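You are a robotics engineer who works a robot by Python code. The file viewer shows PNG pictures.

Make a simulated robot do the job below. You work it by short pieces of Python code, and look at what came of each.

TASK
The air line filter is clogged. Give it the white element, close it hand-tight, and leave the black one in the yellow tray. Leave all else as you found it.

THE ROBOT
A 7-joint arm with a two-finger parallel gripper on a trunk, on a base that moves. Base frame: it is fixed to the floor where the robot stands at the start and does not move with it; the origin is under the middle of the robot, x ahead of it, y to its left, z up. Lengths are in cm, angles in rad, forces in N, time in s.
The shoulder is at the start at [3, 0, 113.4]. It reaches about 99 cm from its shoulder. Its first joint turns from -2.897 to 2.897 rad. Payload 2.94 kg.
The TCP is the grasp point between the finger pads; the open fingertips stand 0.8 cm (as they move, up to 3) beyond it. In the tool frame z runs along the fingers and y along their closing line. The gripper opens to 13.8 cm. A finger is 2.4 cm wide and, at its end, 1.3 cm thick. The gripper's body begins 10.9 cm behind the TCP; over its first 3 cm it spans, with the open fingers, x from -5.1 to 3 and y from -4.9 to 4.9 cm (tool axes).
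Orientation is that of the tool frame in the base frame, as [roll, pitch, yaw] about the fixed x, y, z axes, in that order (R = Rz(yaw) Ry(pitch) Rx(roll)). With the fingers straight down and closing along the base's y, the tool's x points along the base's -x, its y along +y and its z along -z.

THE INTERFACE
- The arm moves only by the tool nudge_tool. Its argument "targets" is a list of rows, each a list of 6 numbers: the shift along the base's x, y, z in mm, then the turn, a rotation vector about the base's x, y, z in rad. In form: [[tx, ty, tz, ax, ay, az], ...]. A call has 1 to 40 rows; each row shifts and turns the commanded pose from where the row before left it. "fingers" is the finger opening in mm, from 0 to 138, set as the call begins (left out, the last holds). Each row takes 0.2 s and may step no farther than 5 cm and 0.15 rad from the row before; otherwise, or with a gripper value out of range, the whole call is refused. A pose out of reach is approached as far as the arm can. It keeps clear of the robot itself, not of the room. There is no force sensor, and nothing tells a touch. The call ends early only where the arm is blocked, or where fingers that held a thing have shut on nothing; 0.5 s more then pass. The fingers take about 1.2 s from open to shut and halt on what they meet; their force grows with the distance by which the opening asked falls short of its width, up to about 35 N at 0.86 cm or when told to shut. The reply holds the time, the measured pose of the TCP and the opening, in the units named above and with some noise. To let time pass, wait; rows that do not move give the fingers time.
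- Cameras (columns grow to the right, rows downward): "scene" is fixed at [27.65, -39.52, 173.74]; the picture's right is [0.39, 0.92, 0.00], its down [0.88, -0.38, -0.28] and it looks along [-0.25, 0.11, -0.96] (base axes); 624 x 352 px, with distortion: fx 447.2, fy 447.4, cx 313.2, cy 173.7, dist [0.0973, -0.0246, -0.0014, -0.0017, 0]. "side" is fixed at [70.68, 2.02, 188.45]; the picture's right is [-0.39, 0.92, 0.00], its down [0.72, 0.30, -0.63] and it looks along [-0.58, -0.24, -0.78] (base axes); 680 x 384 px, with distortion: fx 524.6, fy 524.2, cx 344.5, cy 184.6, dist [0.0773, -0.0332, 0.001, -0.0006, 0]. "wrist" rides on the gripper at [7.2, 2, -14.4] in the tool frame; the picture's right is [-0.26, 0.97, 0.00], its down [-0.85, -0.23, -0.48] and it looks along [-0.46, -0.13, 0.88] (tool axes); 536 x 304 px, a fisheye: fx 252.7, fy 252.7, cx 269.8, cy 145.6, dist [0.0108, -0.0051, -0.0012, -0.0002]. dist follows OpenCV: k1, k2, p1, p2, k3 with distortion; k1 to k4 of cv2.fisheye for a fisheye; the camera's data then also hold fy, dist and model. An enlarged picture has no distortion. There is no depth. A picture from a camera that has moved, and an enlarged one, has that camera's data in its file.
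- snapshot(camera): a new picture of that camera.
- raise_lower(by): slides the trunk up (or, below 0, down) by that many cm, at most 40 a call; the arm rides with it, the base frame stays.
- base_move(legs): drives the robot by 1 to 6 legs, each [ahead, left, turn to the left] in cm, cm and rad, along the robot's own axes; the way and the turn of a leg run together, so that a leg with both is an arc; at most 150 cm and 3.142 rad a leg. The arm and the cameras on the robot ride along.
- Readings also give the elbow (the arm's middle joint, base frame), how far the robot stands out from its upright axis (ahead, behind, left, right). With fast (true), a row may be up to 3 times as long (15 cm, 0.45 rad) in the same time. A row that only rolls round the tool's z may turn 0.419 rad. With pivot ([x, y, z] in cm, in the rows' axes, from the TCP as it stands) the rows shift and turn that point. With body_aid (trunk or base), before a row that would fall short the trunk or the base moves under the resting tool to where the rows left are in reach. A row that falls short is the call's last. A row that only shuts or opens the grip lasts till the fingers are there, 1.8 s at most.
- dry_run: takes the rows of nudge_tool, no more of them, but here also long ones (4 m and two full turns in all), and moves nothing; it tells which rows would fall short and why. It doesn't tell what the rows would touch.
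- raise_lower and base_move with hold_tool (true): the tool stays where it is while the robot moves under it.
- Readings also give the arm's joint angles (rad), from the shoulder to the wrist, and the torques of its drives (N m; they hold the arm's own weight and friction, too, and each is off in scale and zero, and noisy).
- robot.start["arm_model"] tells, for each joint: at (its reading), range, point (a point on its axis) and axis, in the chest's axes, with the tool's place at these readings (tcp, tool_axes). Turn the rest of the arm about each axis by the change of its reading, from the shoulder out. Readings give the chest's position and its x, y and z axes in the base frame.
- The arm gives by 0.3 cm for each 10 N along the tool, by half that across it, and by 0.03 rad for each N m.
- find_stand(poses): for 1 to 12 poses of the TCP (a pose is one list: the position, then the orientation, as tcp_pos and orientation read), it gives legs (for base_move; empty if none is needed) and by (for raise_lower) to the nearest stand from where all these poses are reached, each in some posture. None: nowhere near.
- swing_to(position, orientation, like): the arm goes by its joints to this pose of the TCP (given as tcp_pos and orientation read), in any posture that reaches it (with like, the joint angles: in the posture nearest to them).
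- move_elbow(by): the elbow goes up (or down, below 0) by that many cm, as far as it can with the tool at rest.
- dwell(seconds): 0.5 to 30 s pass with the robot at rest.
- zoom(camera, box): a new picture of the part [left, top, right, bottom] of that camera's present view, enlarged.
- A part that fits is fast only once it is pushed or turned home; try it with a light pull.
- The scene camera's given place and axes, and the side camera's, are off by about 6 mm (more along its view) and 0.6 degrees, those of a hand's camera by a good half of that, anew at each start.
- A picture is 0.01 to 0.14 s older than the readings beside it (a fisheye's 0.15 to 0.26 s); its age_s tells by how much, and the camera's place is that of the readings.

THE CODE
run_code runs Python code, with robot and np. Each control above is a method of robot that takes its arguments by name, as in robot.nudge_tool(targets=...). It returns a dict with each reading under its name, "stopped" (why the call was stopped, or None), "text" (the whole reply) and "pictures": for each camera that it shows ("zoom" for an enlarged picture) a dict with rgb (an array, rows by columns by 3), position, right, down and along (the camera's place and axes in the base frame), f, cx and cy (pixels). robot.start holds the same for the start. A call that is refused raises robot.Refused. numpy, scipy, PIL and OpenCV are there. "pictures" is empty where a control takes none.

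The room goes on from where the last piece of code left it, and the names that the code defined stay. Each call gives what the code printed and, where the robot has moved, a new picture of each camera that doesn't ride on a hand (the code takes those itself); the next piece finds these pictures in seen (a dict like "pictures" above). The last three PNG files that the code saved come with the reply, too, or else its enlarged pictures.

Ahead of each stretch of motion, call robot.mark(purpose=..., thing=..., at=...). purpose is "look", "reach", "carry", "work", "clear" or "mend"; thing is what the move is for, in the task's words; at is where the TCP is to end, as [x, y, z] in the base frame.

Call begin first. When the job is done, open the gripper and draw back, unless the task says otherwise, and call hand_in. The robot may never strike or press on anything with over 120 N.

Request:
begin()

```text
The code runs in /workdir/runs/start0.
clock: 0.0
tcp_pos: [-14.84, -40.4, 114.34]
orientation: [3.14, 0.001, 3.141]
opening: 13.8
joint angles: [1.295, 0.243, -0.82, 1.684, 0.183, 1.295, -2.15]
joint torques: [-0.76, -11.29, -2.06, -6.49, 0.0, 0.02, 0.05]
elbow: [3.49, -11.41, 147.93]
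trunk travel left (down, up): [-35.4, 9.9]
robot x, y, heading: [-0.06, 0.06, 0.006]
stands out: [28.3, 28.3, 28.3, 49.8]
chest position: [-0.09, 0.1, 113.45]
chest axes: [[1.0, 0.0, 0.0], [0.0, 1.0, 0.0], [0.0, 0.0, 1.0]]
at 0 s; pictures: scene, side
```

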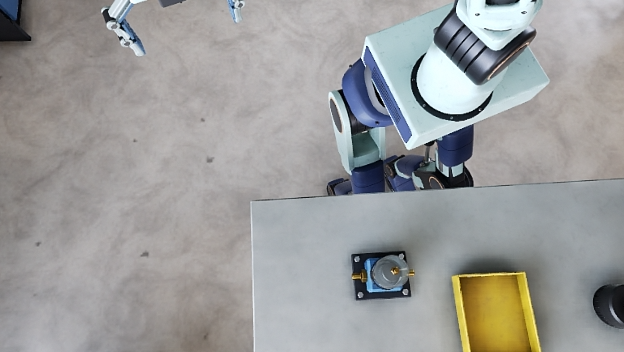

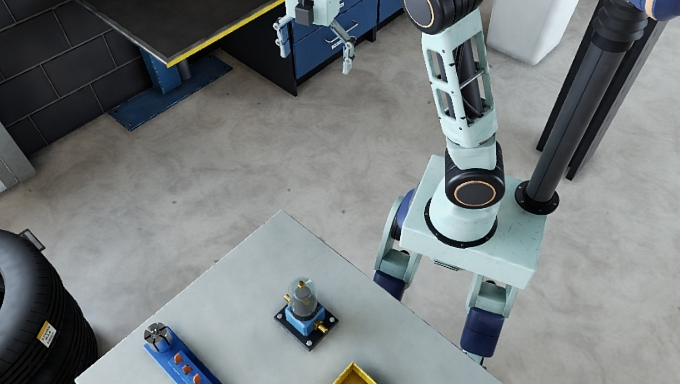

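```python
print(robot.start.keys())
print(robot.start['arm_model'])
print(robot.start['text'])
r=robot.zoom(camera="scene", box=[335,235,435,315])
r=robot.zoom(camera="side", box=[250,265,360,360])
r=robot.zoom(camera="side", box=[120,300,250,384])
```

```text
dict_keys(['stopped', 'text', 'clock', 'tcp_pos', 'orientation', 'opening', 'joint angles', 'joint torques', 'elbow', 'trunk travel left (down, up)', 'robot x, y, heading', 'stands out', 'chest position', 'chest axes', 'pictures', 'arm_model'])
{'at': [1.29434, 0.2419, -0.81996, 1.68424, 0.18291, 1.29416, -2.1499], 'range': [[-2.86234, 2.86234], [-1.46608, 2.05949], [-2.56563, 2.56563], [0.03491, 2.56563], [-2.86234, 2.86234], [-2.00713, 2.00713], [-3.00197, 3.00197]], 'point': [[3.0, 0.0, -14.0], [3.0, 0.0, 0.0], [3.71, -2.49, 10.49], [3.57, -11.16, 34.39], [-2.31, -21.29, 34.58], [-14.85, -40.45, 28.1], [-14.85, -40.46, 21.1]], 'axis': [[0.0, 0.0, -1.0], [0.962, 0.2729, 0.0], [0.0654, -0.2305, 0.9709], [0.8501, -0.4967, -0.1751], [-0.5266, -0.8053, -0.2722], [0.837, -0.5472, -0.0002], [-0.0006, -0.0007, -1.0]], 'slides': [False, False, False, False, False, False, False], 'tcp': [-14.86, -40.47, 0.9], 'tool_axes': [[-1.0, -0.0001, 0.0006], [-0.0001, 1.0, -0.0007], [-0.0006, -0.0007, -1.0]]}
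clock: 0.0
tcp_pos: [-14.84, -40.4, 114.34]
orientation: [3.14, 0.001, 3.141]
opening: 13.8
joint angles: [1.295, 0.243, -0.82, 1.684, 0.183, 1.295, -2.15]
joint torques: [-0.76, -11.29, -2.06, -6.49, 0.0, 0.02, 0.05]
elbow: [3.49, -11.41, 147.93]
trunk travel left (down, up): [-35.4, 9.9]
robot x, y, heading: [-0.06, 0.06, 0.006]
stands out: [28.3, 28.3, 28.3, 49.8]
chest position: [-0.09, 0.1, 113.45]
chest axes: [[1.0, 0.0, 0.0], [0.0, 1.0, 0.0], [0.0, 0.0, 1.0]]
at 0 s; pictures: 002_zoom.png, 003_zoom.png, 004_zoom.png
```

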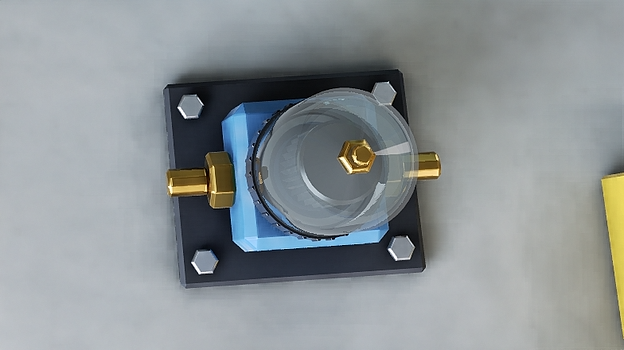

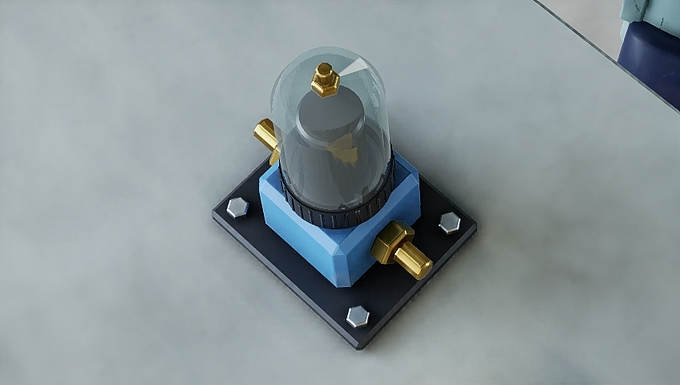

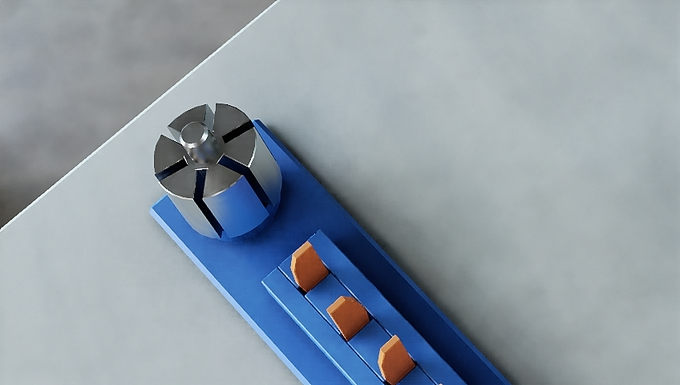

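```python
from PIL import Image
import cv2
def save(p,name,scale=1):
    im=Image.fromarray(p['rgb'])
    if scale!=1: im=im.resize((int(im.width*scale),int(im.height*scale)),Image.LANCZOS)
    im.save(name)
r=robot.snapshot(camera="wrist"); print({k:v for k,v in r['pictures']['wrist'].items() if k!='rgb'})
save(r['pictures']['wrist'],'w.png',2)
r=robot.zoom(camera="scene", box=[424,222,624,352]); save(r['pictures']['zoom'],'a.png',1.5)
print({k:v for k,v in r['pictures']['zoom'].items() if k!='rgb'})
r=robot.snapshot(camera="side"); save(r['pictures']['side'],'b.png',2)
print({k:v for k,v in r['pictures']['side'].items() if k!='rgb'})
```

```text
{'position': array([-22.05, -38.48, 128.7 ]), 'right': array([ 0.2612,  0.9653, -0.0021]), 'down': array([ 0.8484, -0.2285,  0.4775]), 'along': array([ 0.4604, -0.1265, -0.8786]), 'f': 252.7, 'cx': 269.8, 'cy': 145.6, 'fy': 252.7, 'dist': array([ 0.0108, -0.0051, -0.0012, -0.0002]), 'model': 'fisheye', 'age_s': 0.192}
{'position': array([ 27.65, -39.52, 173.74]), 'right': array([0.3943, 0.919 , 0.    ]), 'down': array([ 0.8835, -0.379 , -0.2754]), 'along': array([-0.2531,  0.1086, -0.9613]), 'f': 1219.6, 'cx': -236.8, 'cy': -127.9, 'age_s': 0.043}
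{'position': array([ 70.68,   2.02, 188.45]), 'right': array([-0.3871,  0.922 ,  0.    ]), 'down': array([ 0.7184,  0.3016, -0.6269]), 'along': array([-0.578 , -0.2427, -0.7791]), 'f': 524.6, 'cx': 344.5, 'cy': 184.6, 'fy': 524.2, 'dist': array([ 0.0773, -0.0332,  0.001 , -0.0006,  0.    ]), 'model': 'radial', 'age_s': 0.068}
at 0 s; pictures: w.png, a.png, b.png
```

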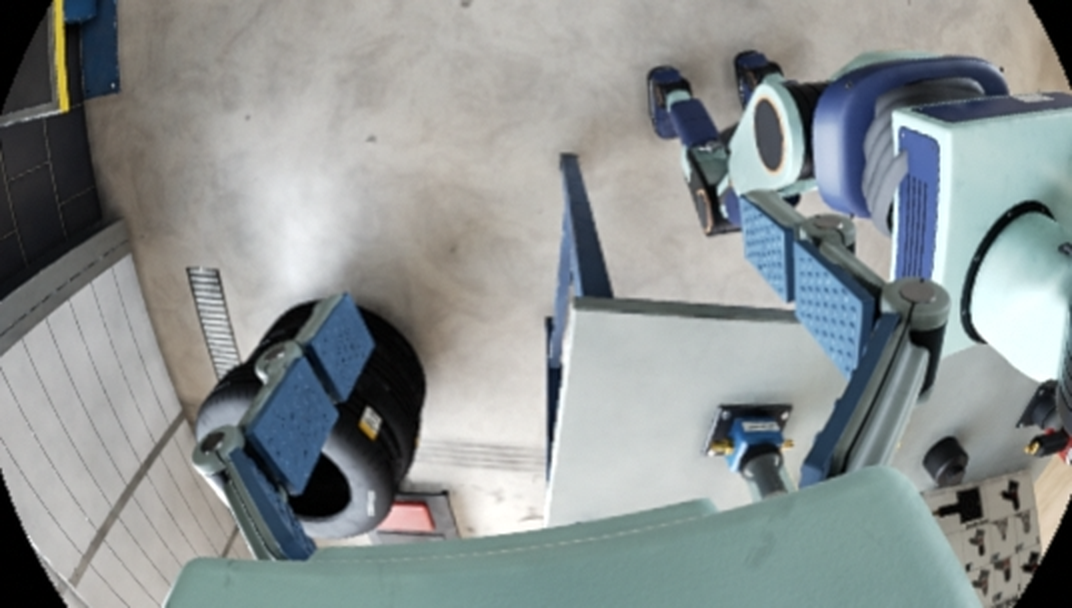

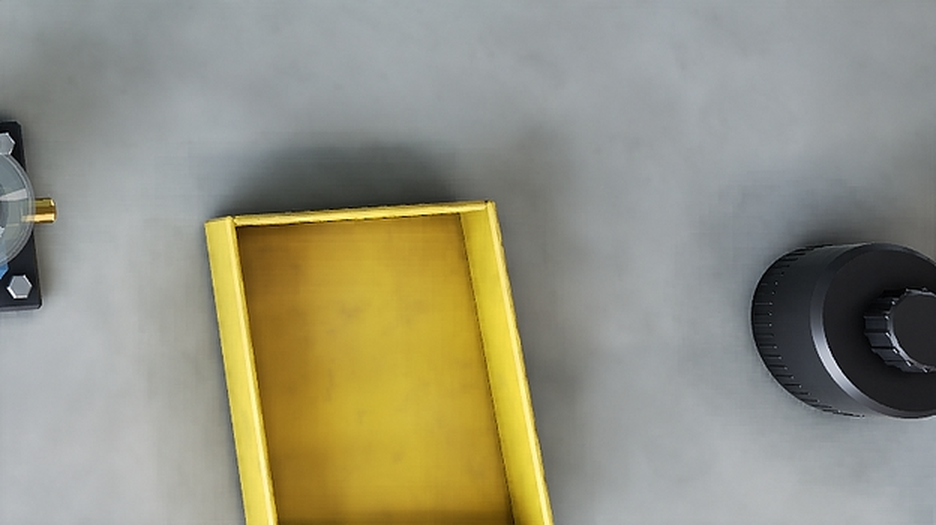

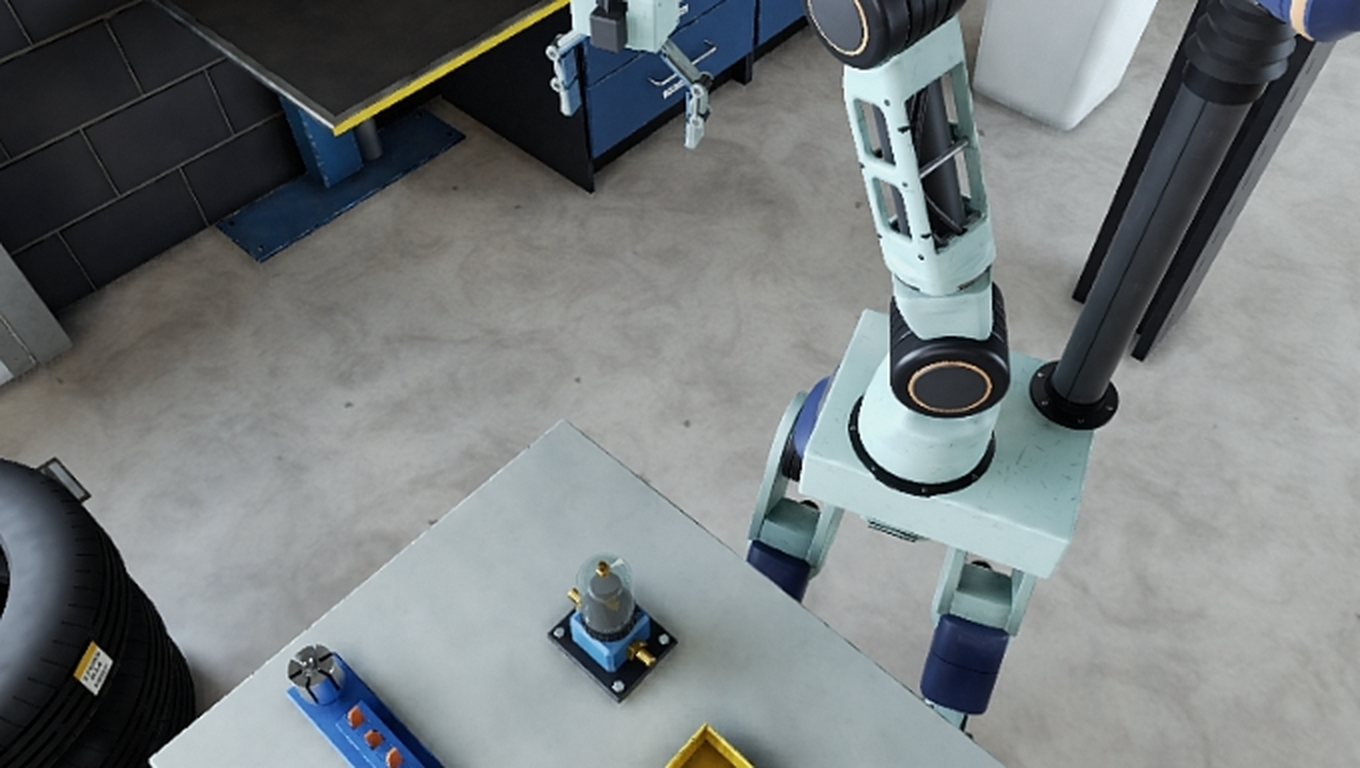

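```python
from scipy.spatial.transform import Rotation as Rot
def ray(p,u,v):
    f=p['f']; fy=p.get('fy',f)
    K=np.array([[f,0,p['cx']],[0,fy,p['cy']],[0,0,1.]])
    pt=np.array([[[u,v]]],float)
    if p.get('model')=='fisheye':
        x,y=cv2.fisheye.undistortPoints(pt,K,np.array(p['dist'],float))[0,0]
    elif p.get('dist') is not None:
        x,y=cv2.undistortPoints(pt,K,np.array(p['dist'],float))[0,0]
    else:
        x,y=(u-p['cx'])/f,(v-p['cy'])/fy
    d=x*np.array(p['right'])+y*np.array(p['down'])+np.array(p['along'])
    return np.array(p['position'],float), d/np.linalg.norm(d)
def proj(p,X):
    X=np.atleast_2d(np.array(X,float))-p['position']
    c=np.stack([X@p['right'],X@p['down'],X@p['along']],1)
    f=p['f']; fy=p.get('fy',f)
    K=np.array([[f,0,p['cx']],[0,fy,p['cy']],[0,0,1.]])
    if p.get('model')=='fisheye':
        return cv2.fisheye.projectPoints(c[None],np.zeros(3),np.zeros(3),K,np.array(p['dist'],float))[0][0]
    d=np.array(p['dist'],float) if p.get('dist') is not None else np.zeros(5)
    return cv2.projectPoints(c,np.zeros(3),np.zeros(3),K,d)[0][:,0]
def tri(*rays):
    A=np.zeros((3,3));b=np.zeros(3)
    for o,d in rays:
        M=np.eye(3)-np.outer(d,d);A+=M;b+=M@o
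    X=np.linalg.solve(A,b)
    return X,[round(float(np.linalg.norm(np.cross(X-o,d))),2) for o,d in rays]
def onz(p,u,v,z):
    o,d=ray(p,u,v); return o+d*(z-o[2])/d[2]
np.set_printoptions(precision=3,suppress=True)
zs=robot.zoom(camera="scene", box=[335,235,435,315])['pictures']['zoom']
zd=robot.zoom(camera="side", box=[250,265,360,360])['pictures']['zoom']
S0=robot.snapshot(camera="scene")['pictures']['scene'];D0=robot.snapshot(camera="side")['pictures']['side'];W0=robot.snapshot(camera="wrist")['pictures']['wrist']
for n,a,b in [('tip',(362,156),(324,68)),('bolt',(204,262),(237,206)),('bolt',(401,247),(358,315)),('bolt',(385,92),(450,221)),('plate',(184,287),(212,209)),('plate',(425,268),(359,343)),('plate',(401,69),(478,223))]:
    print(n,tri(ray(zs,*a),ray(zd,*b)))
print('corner',tri(ray(S0,251,201),ray(D0,281.5,210)))
print('tray corner',tri(ray(S0,452.5,276),ray(D0,353,362)))
r=robot.zoom(camera="wrist", box=[400,180,536,304]); save(r['pictures']['zoom'],'a.png',2)
r=robot.zoom(camera="wrist", box=[330,185,430,255]); save(r['pictures']['zoom'],'b.png',2)
```

```text
tip (array([ 28.423, -24.782,  97.168]), [0.06, 0.06])
bolt (array([ 30.021, -30.311,  80.659]), [0.1, 0.1])
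bolt (array([ 32.966, -21.774,  80.608]), [0.1, 0.1])
bolt (array([ 26.427, -19.403,  80.813]), [0.12, 0.12])
plate (array([ 30.638, -31.559,  80.439]), [0.06, 0.06])
plate (array([ 34.233, -21.139,  80.411]), [0.09, 0.09])
plate (array([ 25.741, -18.103,  80.257]), [0.1, 0.1])
corner (array([  3.151, -43.746,  78.737]), [0.23, 0.23])
tray corner (array([ 33.674, -11.801,  81.442]), [0.17, 0.17])
at 0 s; pictures: a.png, b.png
```

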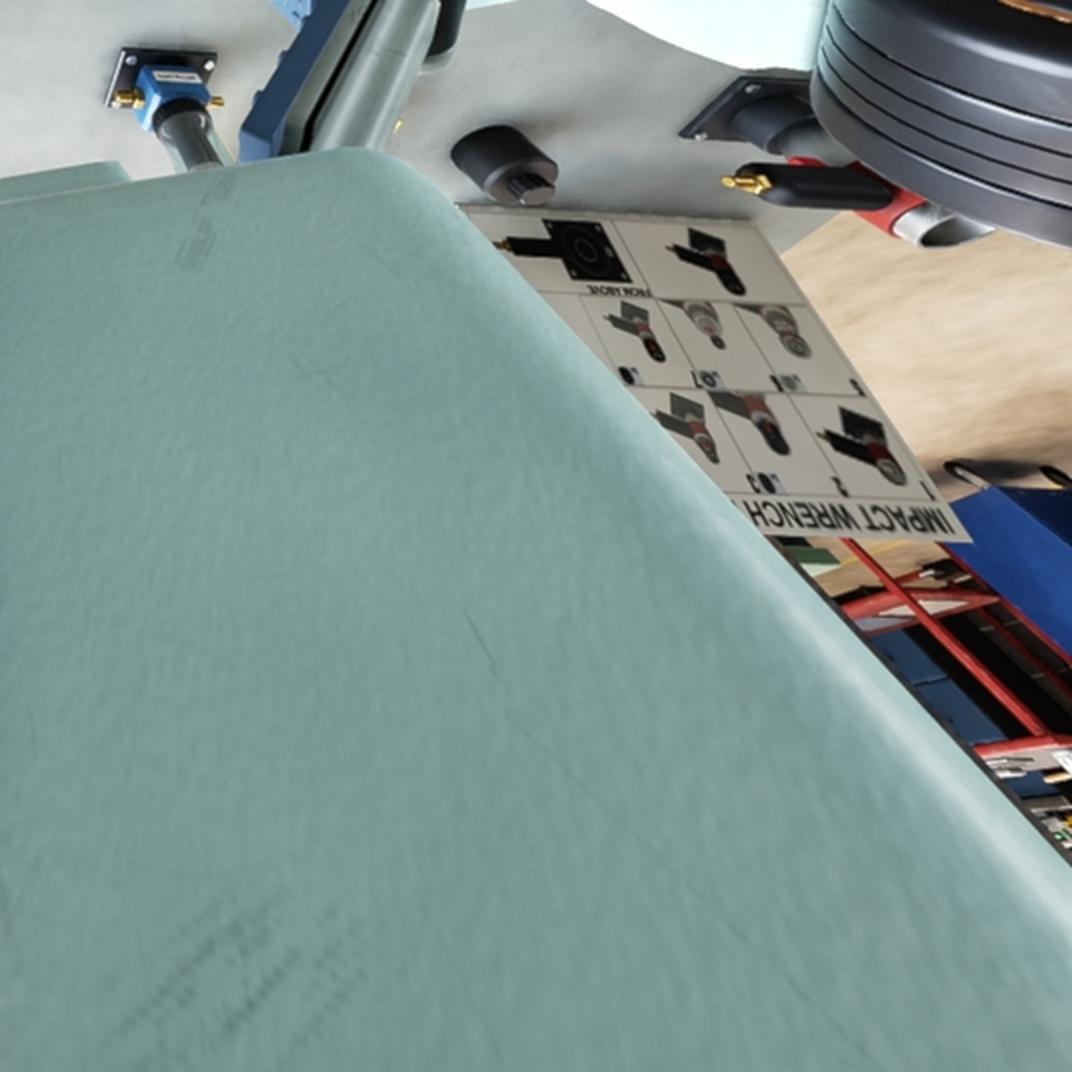

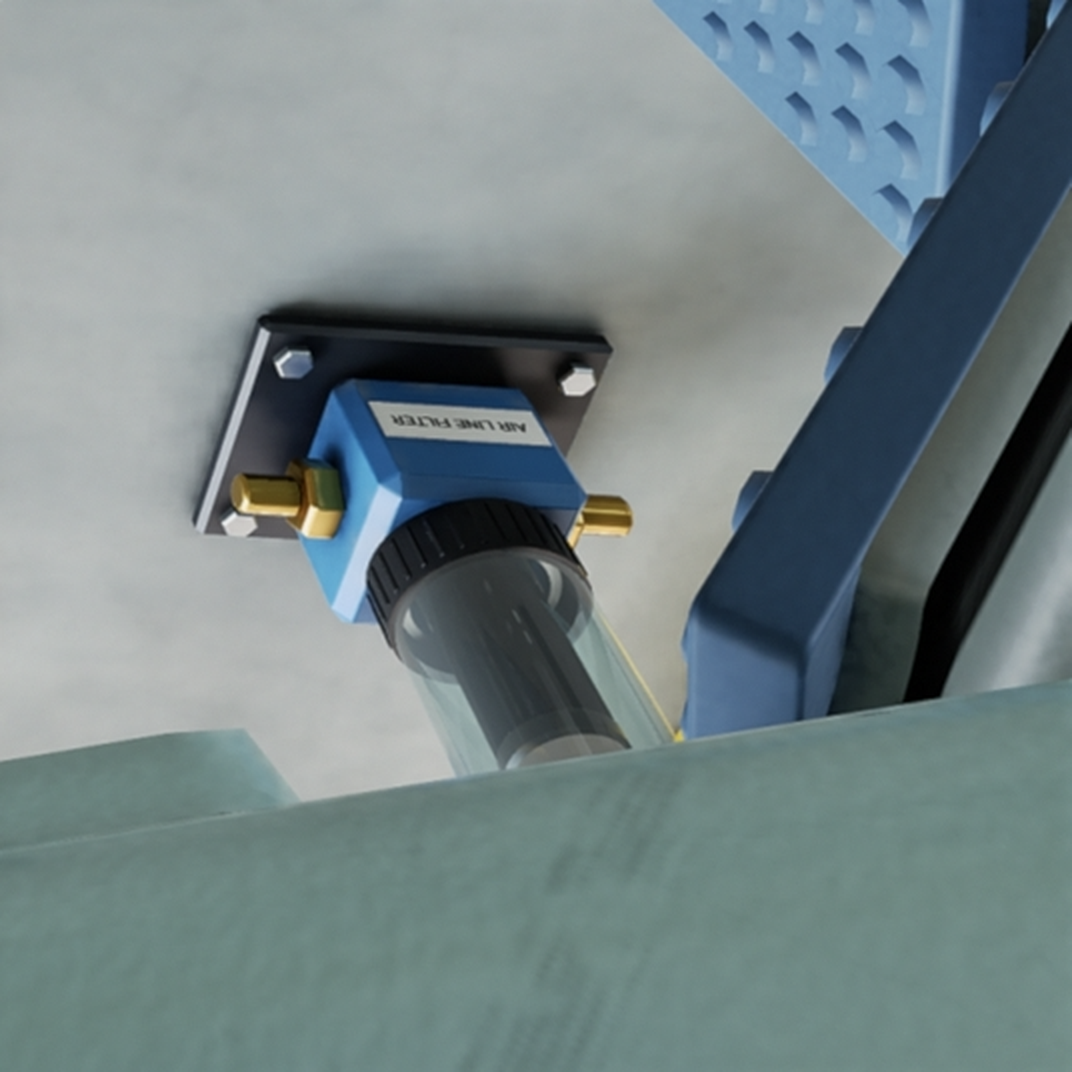

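```python
zd2=robot.zoom(camera="side", box=[272,272,336,336])['pictures']['zoom']; save(zd2,'a.png',1.5); print(zd2['rgb'].shape,zd2['f'])
zs2=robot.zoom(camera="scene", box=[355,243,420,303])['pictures']['zoom']; save(zs2,'b.png',1.5); print(zs2['rgb'].shape,zs2['f'])
print(robot.dry_run(targets=[[330,60,0,0,0,0]])['text'])
print(robot.dry_run(targets=[[330,60,0,0,0,0],[101,96,-80,0,0,-3.0],[0,0,-130,0,0,0],[0,0,0,0,0,5]])['text'])
```

```text
(385, 680, 3) 3190.1
(350, 624, 3) 2635.8
every row is in reach
every row is in reach
at 0 s; pictures: scene, side, a.png, b.png
```

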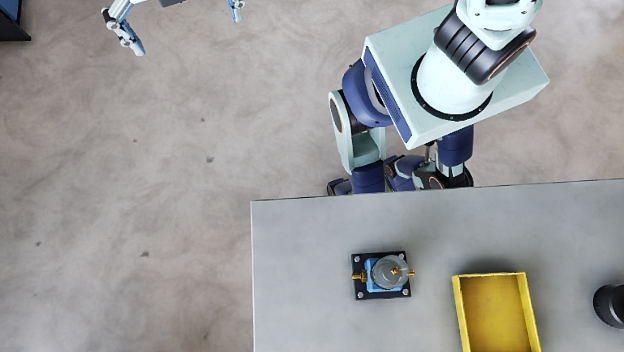

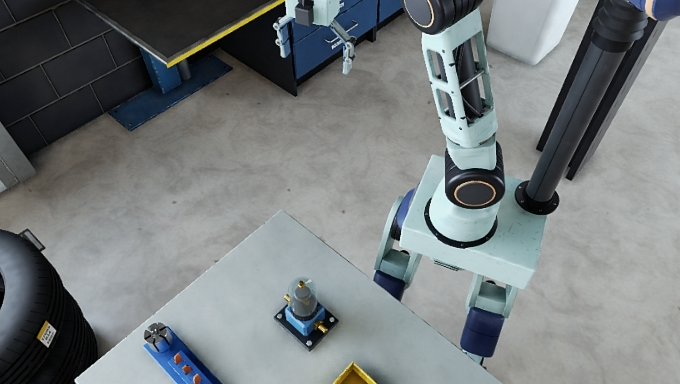

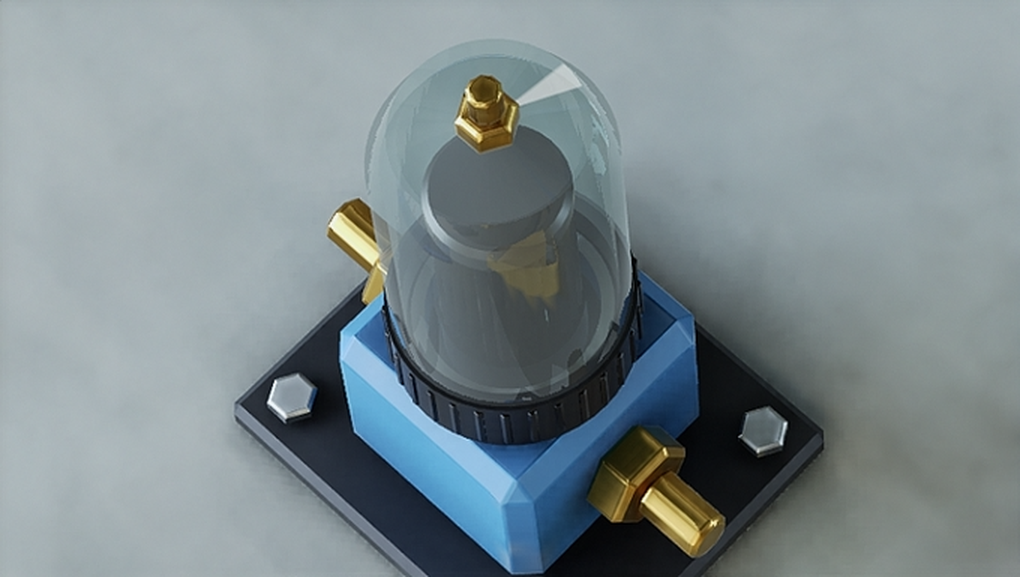

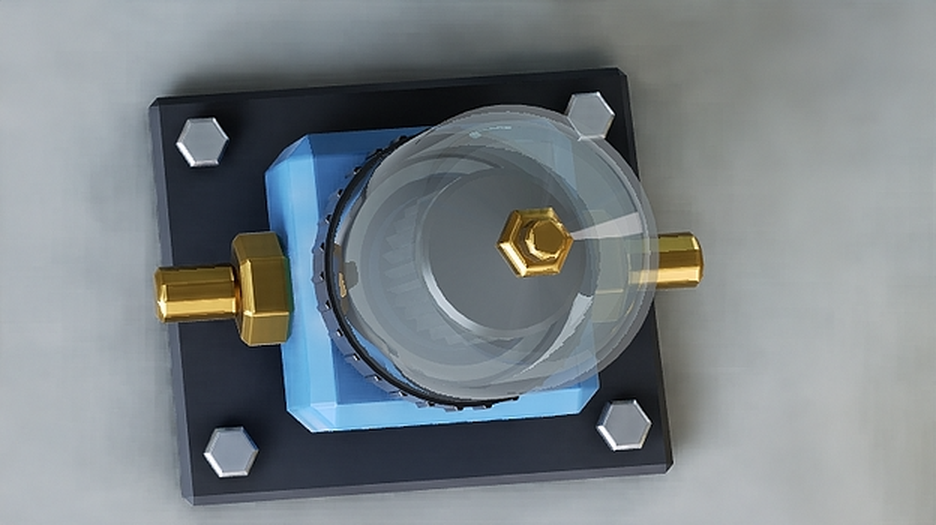

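```python
def Rof(o): return Rot.from_euler('xyz',o)
def Rdown(psi): return Rot.from_euler('z',psi)*Rot.from_euler('xyz',[np.pi,0,np.pi])
C={'p':np.array(robot.start['tcp_pos'],float),'psi':0.0}
last=robot.start
def show(r):
    print('t',r['clock'],'tcp',r['tcp_pos'],'ori',r['orientation'],'open',r['opening'],'stopped',r['stopped'])
    print('  q',r['joint angles'],'tau',r['joint torques'],'elbow',r['elbow'],'chest',r['chest position'],'cmd',C['p'],round(C['psi'],3))
def plan(wps,v=4.0,w=0.145,blend=0.0,ease=True):
    # wps: list of (x,y,z,psi); v cm per row; w rad per row
    P=[np.r_[C['p'],C['psi']]]+[np.array(x,float) for x in wps]
    pts=[P[0]]
    for i in range(1,len(P)):
        if i<len(P)-1 and blend>0:
            a,b,c=P[i-1],P[i],P[i+1]
            la=np.linalg.norm((b-a)[:3]);lc=np.linalg.norm((c-b)[:3])
            s=b+(a-b)*min(0.5,blend/max(la,1e-6)); e=b+(c-b)*min(0.5,blend/max(lc,1e-6))
            for t in np.linspace(0,1,12): pts.append((1-t)**2*s+2*t*(1-t)*b+t*t*e)
        else: pts.append(P[i])
    pts=np.array(pts); d=np.diff(pts,axis=0)
    c=np.maximum(np.linalg.norm(d[:,:3],axis=1)/v,np.abs(d[:,3])/w); s=np.r_[0,np.cumsum(c)]
    L=s[-1]
    n=max(1,int(np.ceil(L)))
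    while True:
        k=np.ones(n)
        if ease and n>=3: k[0]=k[-1]=0.5
        if k.sum()>=L: break
        n+=1
    ss=np.r_[0,np.cumsum(k)]/k.sum()*L
    Q=np.stack([np.interp(ss,s,pts[:,j]) for j in range(4)],1); D=np.diff(Q,axis=0)
    return [[float(x[0]*10),float(x[1]*10),float(x[2]*10),0,0,float(x[3])] for x in D],P[-1]
def go(wps,fingers=None,**k):
    global last
    rows,end=plan(wps,**k)
    for i in range(0,len(rows),40):
        kw={} if (fingers is None or i) else {'fingers':fingers}
        r=robot.nudge_tool(targets=rows[i:i+40],**kw)
        if r['stopped']: print(r['text']); break
    C['p']=end[:3].copy();C['psi']=float(end[3]); last=r; show(r); return r
def grip(mm,n=1):
    global last
    r=robot.nudge_tool(targets=[[0]*6]*n,fingers=mm); last=r; show(r); return r
def snap(cam): return robot.snapshot(camera=cam)['pictures'][cam]
def zoom(cam,box): return robot.zoom(camera=cam,box=[int(b) for b in box])['pictures']['zoom']
robot.mark(purpose="reach",thing="air line filter bowl",at=[28.3,-24.8,91.5])
r=go([(20,-31,113,-0.3)])
W1=snap('wrist'); save(W1,'w.png',2)
```

```text
t 2.9 tcp [19.97, -30.88, 113.21] ori [-3.138, 0.002, 2.843] open 13.8 stopped None
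  q [0.707, -0.065, -0.346, 1.995, -0.024, 1.204, -0.745] tau [-0.23, -8.22, 0.14, -6.34, 0.12, -0.07, -0.04] elbow [2.97, -1.12, 149.77] chest [-0.09, 0.1, 113.45] cmd [ 20. -31. 113.] -0.3
at 3 s; pictures: scene, side, w.png
```

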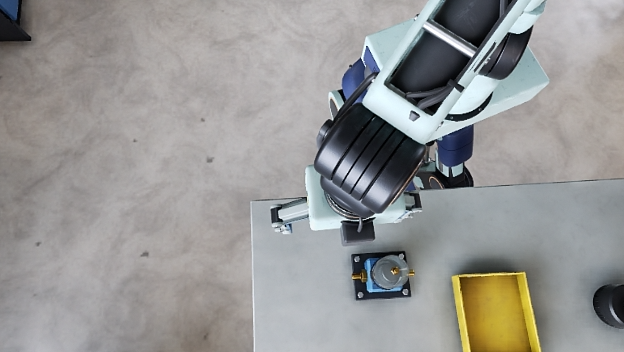

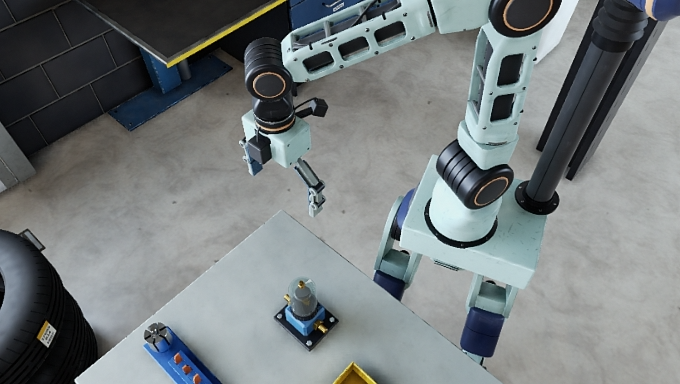

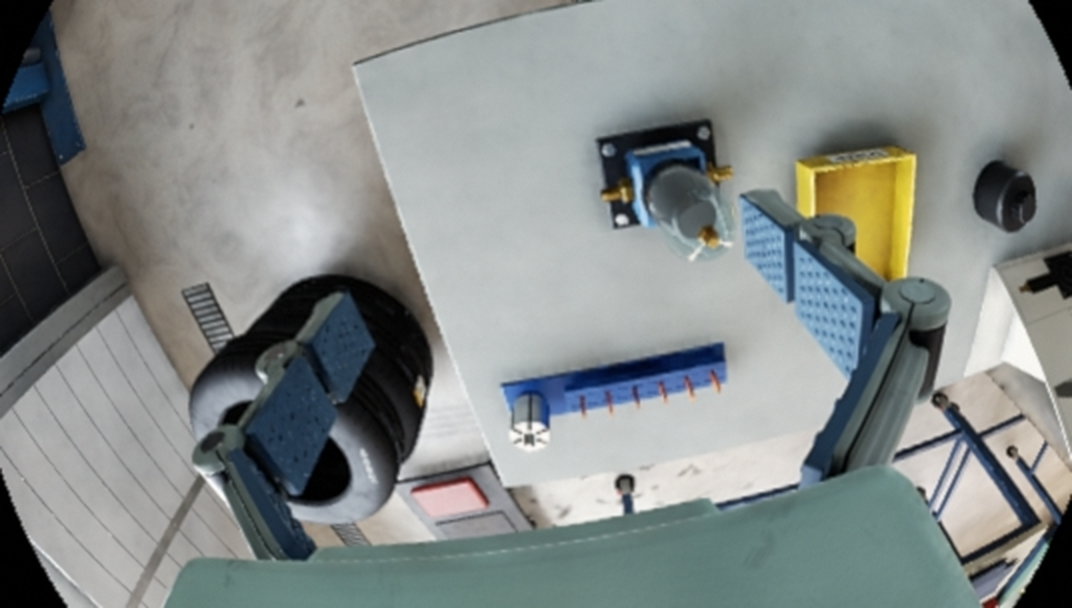

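```python
za=zoom('wrist',[380,40,536,240]); save(za,'a.png',2)
zb=zoom('wrist',[285,45,385,145]); save(zb,'b.png',2)
zc=zoom('wrist',[456,0,536,130]); save(zc,'c.png',2)
W1b=zb
for n,uv in [('tableNR',(355,65)),('tableFR',(506,486)),('far',(960,380)),('tray',(800,160)),('tray',(915,150)),('tray',(906,275)),('cap',(995,190)),('rack',(725,345)),('rack',(503,385)),('edge',(1060,100))]:
    print(n,onz(W1,uv[0]/2,uv[1]/2,79.5))
for n,uv in [('plate',(1020,422)),('cap',(942,452))]:
    print(n,onz(W0,uv[0]/2,uv[1]/2,79.5))
```

```text
tableNR [  5.372 -42.69   79.5  ]
tableFR [ 60.143 -62.277  79.5  ]
far [85.966  8.367 79.5  ]
tray [36.77  -9.584 79.5  ]
tray [42.812  5.327 79.5  ]
tray [58.426  0.001 79.5  ]
cap [54.625 18.066 79.5  ]
rack [ 53.573 -25.964  79.5  ]
rack [ 44.076 -51.607  79.5  ]
edge [48.403 36.339 79.5  ]
plate [60.84  44.779 79.5  ]
cap [57.755 19.874 79.5  ]
at 3 s; pictures: a.png, b.png, c.png
```

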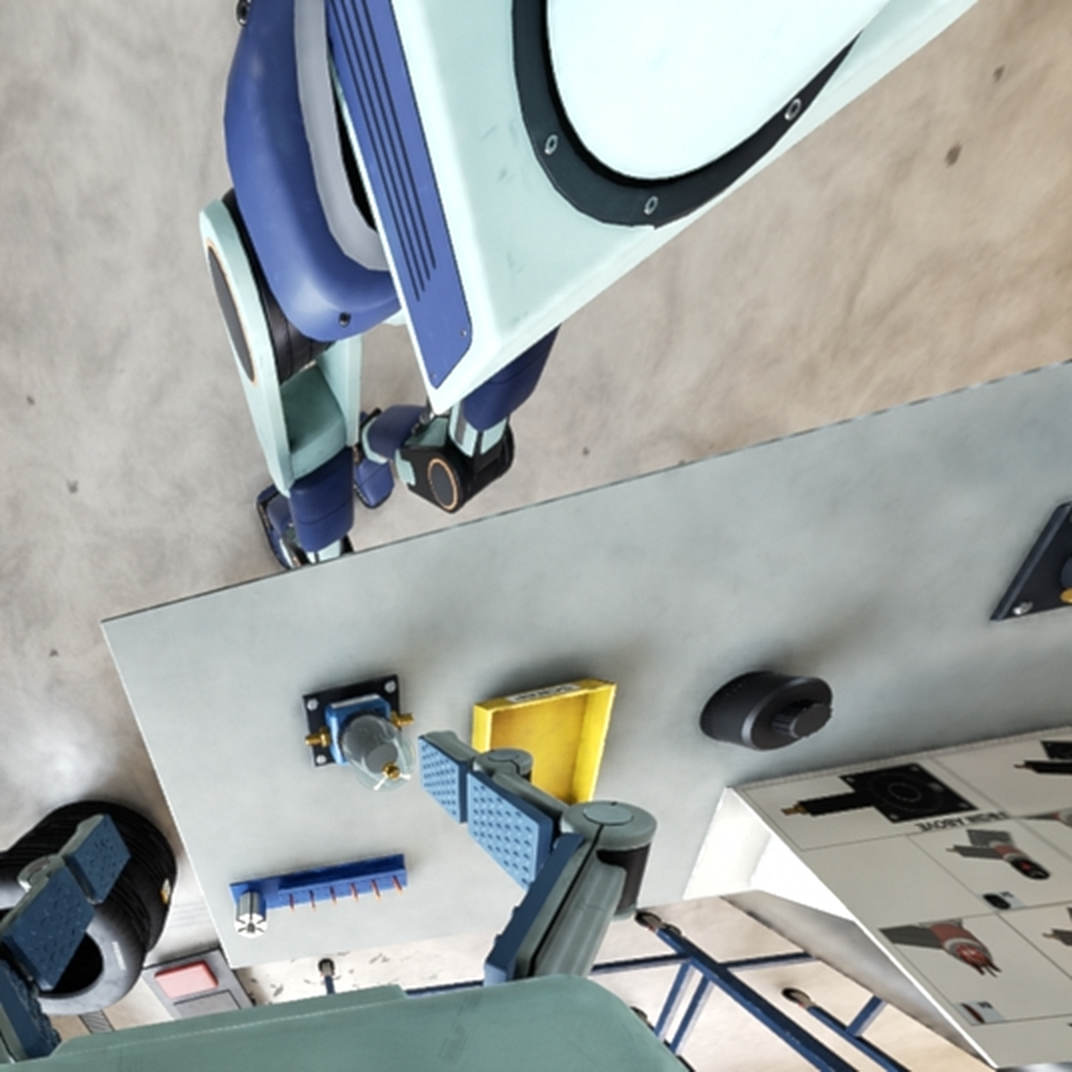

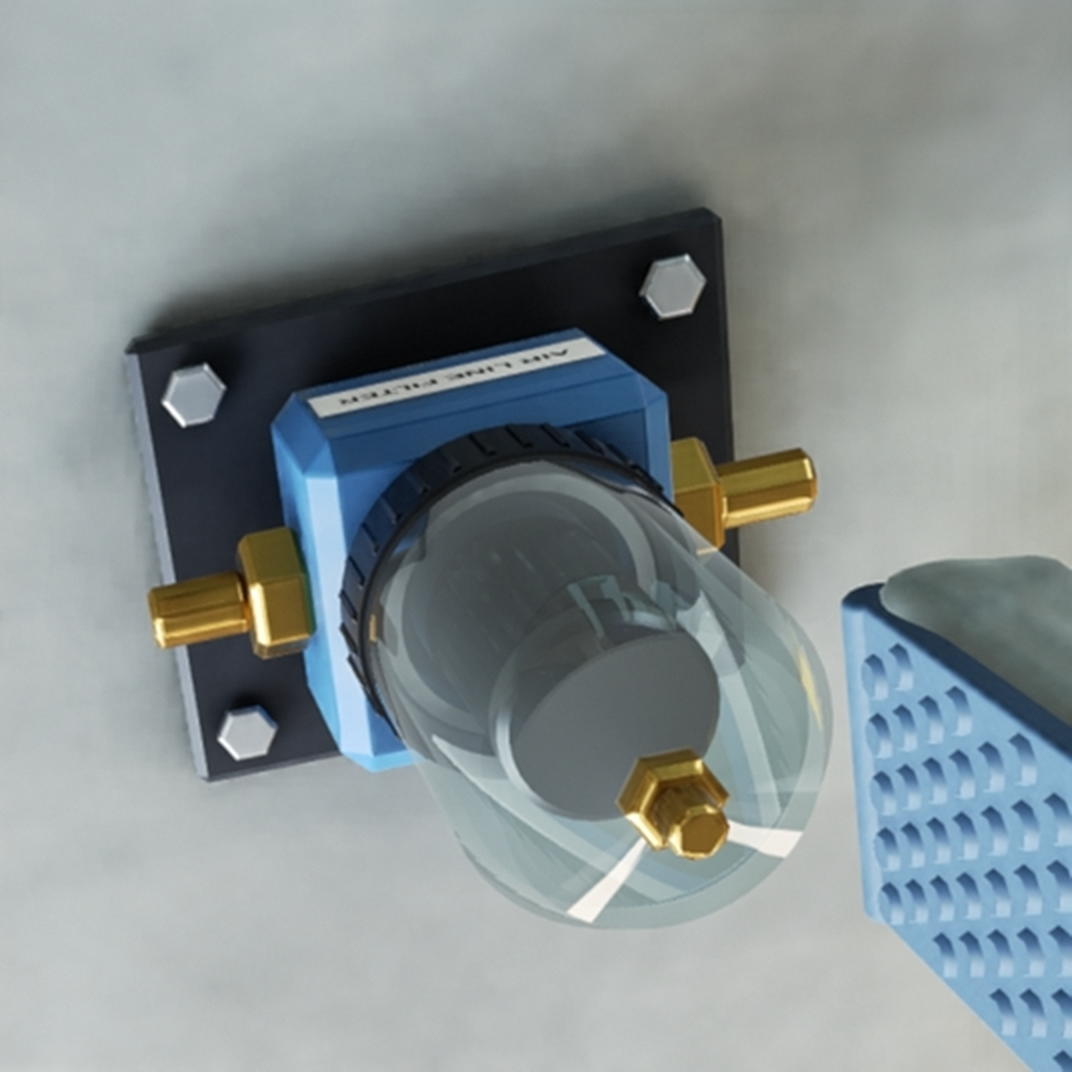

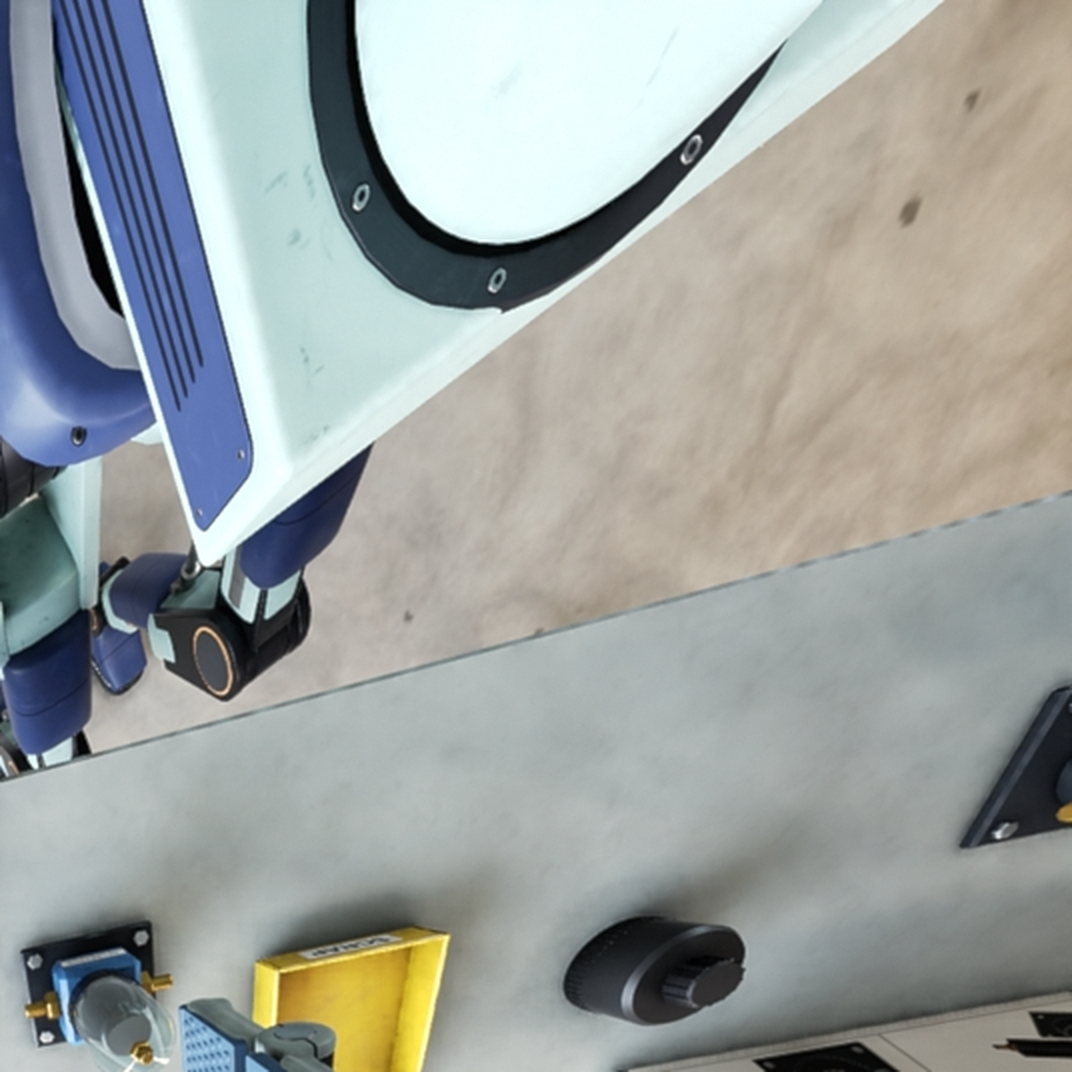

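```python
robot.mark(purpose="reach",thing="air line filter bowl",at=[28.3,-24.8,91.5])
r=go([(22.5,-29.2,112,-0.9)],fingers=90)
W2=snap('wrist'); save(W2,'w.png',2)
za=zoom('wrist',[380,0,536,180]); save(za,'a.png',2)
```

```text
t 4.5 tcp [22.44, -29.2, 112.06] ori [-3.14, -0.001, 2.241] open 8.96 stopped None
  q [0.688, -0.056, -0.286, 2.019, -0.019, 1.178, -0.066] tau [-0.77, -9.22, 0.45, -5.96, 0.09, -0.04, 0.03] elbow [2.92, -1.47, 149.77] chest [-0.09, 0.1, 113.45] cmd [ 22.5 -29.2 112. ] -0.9
at 4 s; pictures: scene, side, w.png, a.png
```

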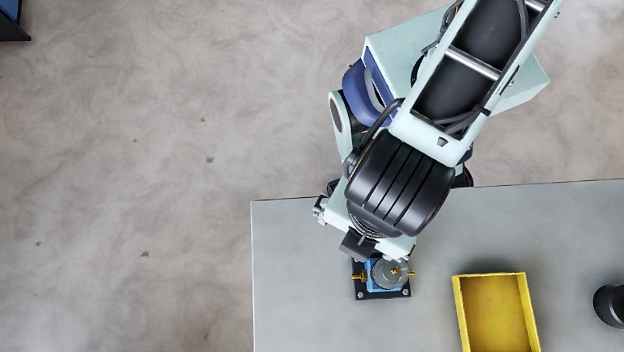

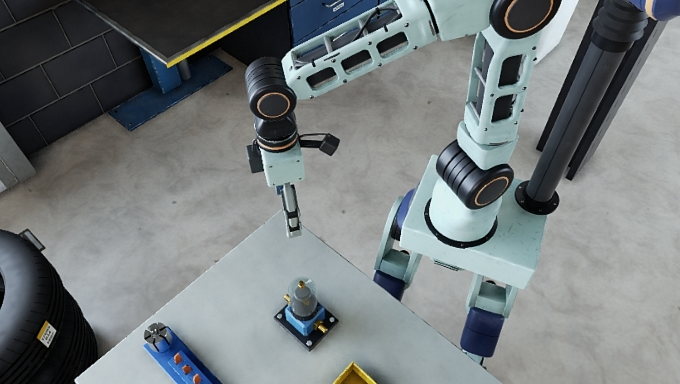

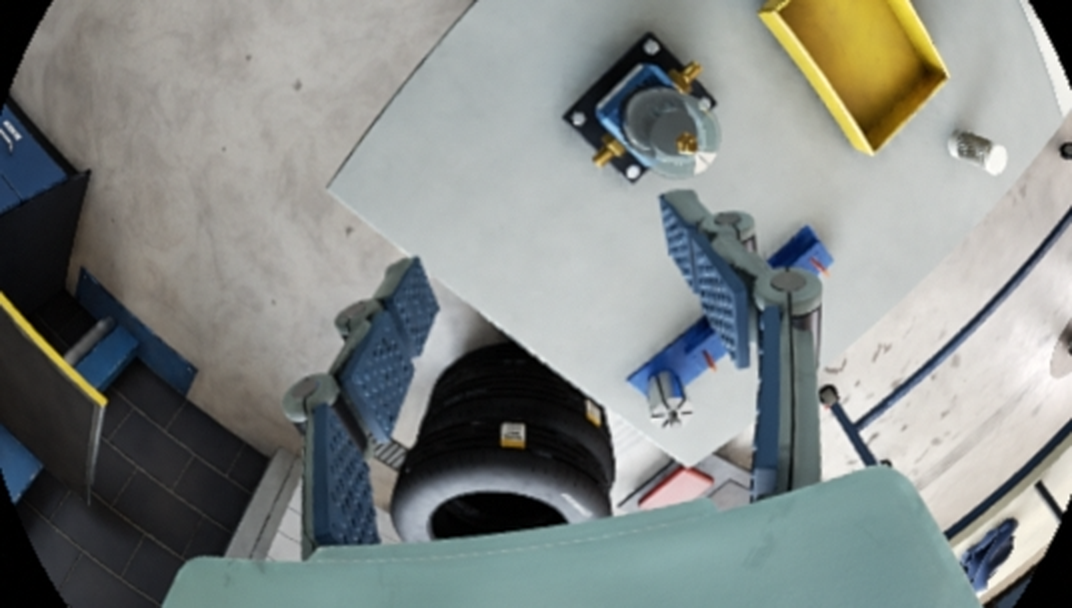

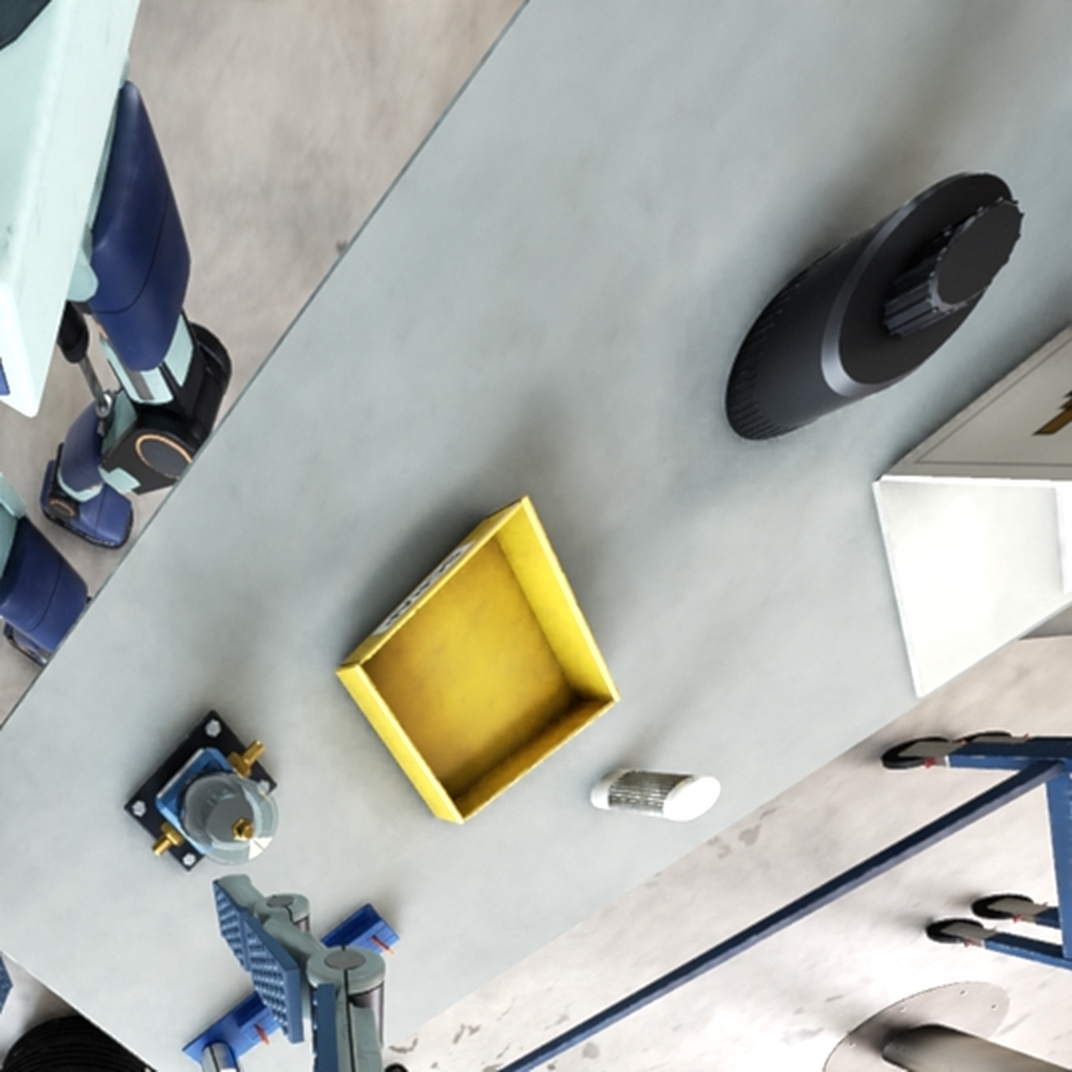

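```python
W2a=za
W2e=zoom('wrist',[468,56,508,96]); save(W2e,'a.png',2)
W2b=zoom('wrist',[275,10,365,100]); save(W2b,'b.png',2)
D2g=zoom('side',[230,120,350,250]); save(D2g,'c.png',2)
print(onz(W2,961/2,144/2,79.5))
for p in (W2e,W2b,W1b): print({k:v for k,v in p.items() if k!='rgb'})
```

```text
[67.271 -7.818 79.5  ]
{'position': array([ 19.44, -22.38, 126.4 ]), 'right': array([ 0.919,  0.394, -0.003]), 'down': array([ 0.348, -0.808,  0.476]), 'along': array([ 0.185, -0.438, -0.88 ]), 'f': 1170.3, 'cx': -1180.3, 'cy': 738.1, 'age_s': 0.182}
{'position': array([ 19.44, -22.38, 126.4 ]), 'right': array([ 0.919,  0.394, -0.003]), 'down': array([ 0.348, -0.808,  0.476]), 'along': array([ 0.185, -0.438, -0.88 ]), 'f': 1206.6, 'cx': -10.0, 'cy': 755.8, 'age_s': 0.182}
{'position': array([ 13.58, -26.89, 127.36]), 'right': array([ 0.534,  0.845, -0.003]), 'down': array([ 0.744, -0.468,  0.477]), 'along': array([ 0.402, -0.257, -0.879]), 'f': 1169.0, 'cx': -70.6, 'cy': 534.0, 'age_s': 0.173}
at 4 s; pictures: a.png, b.png, c.png
```

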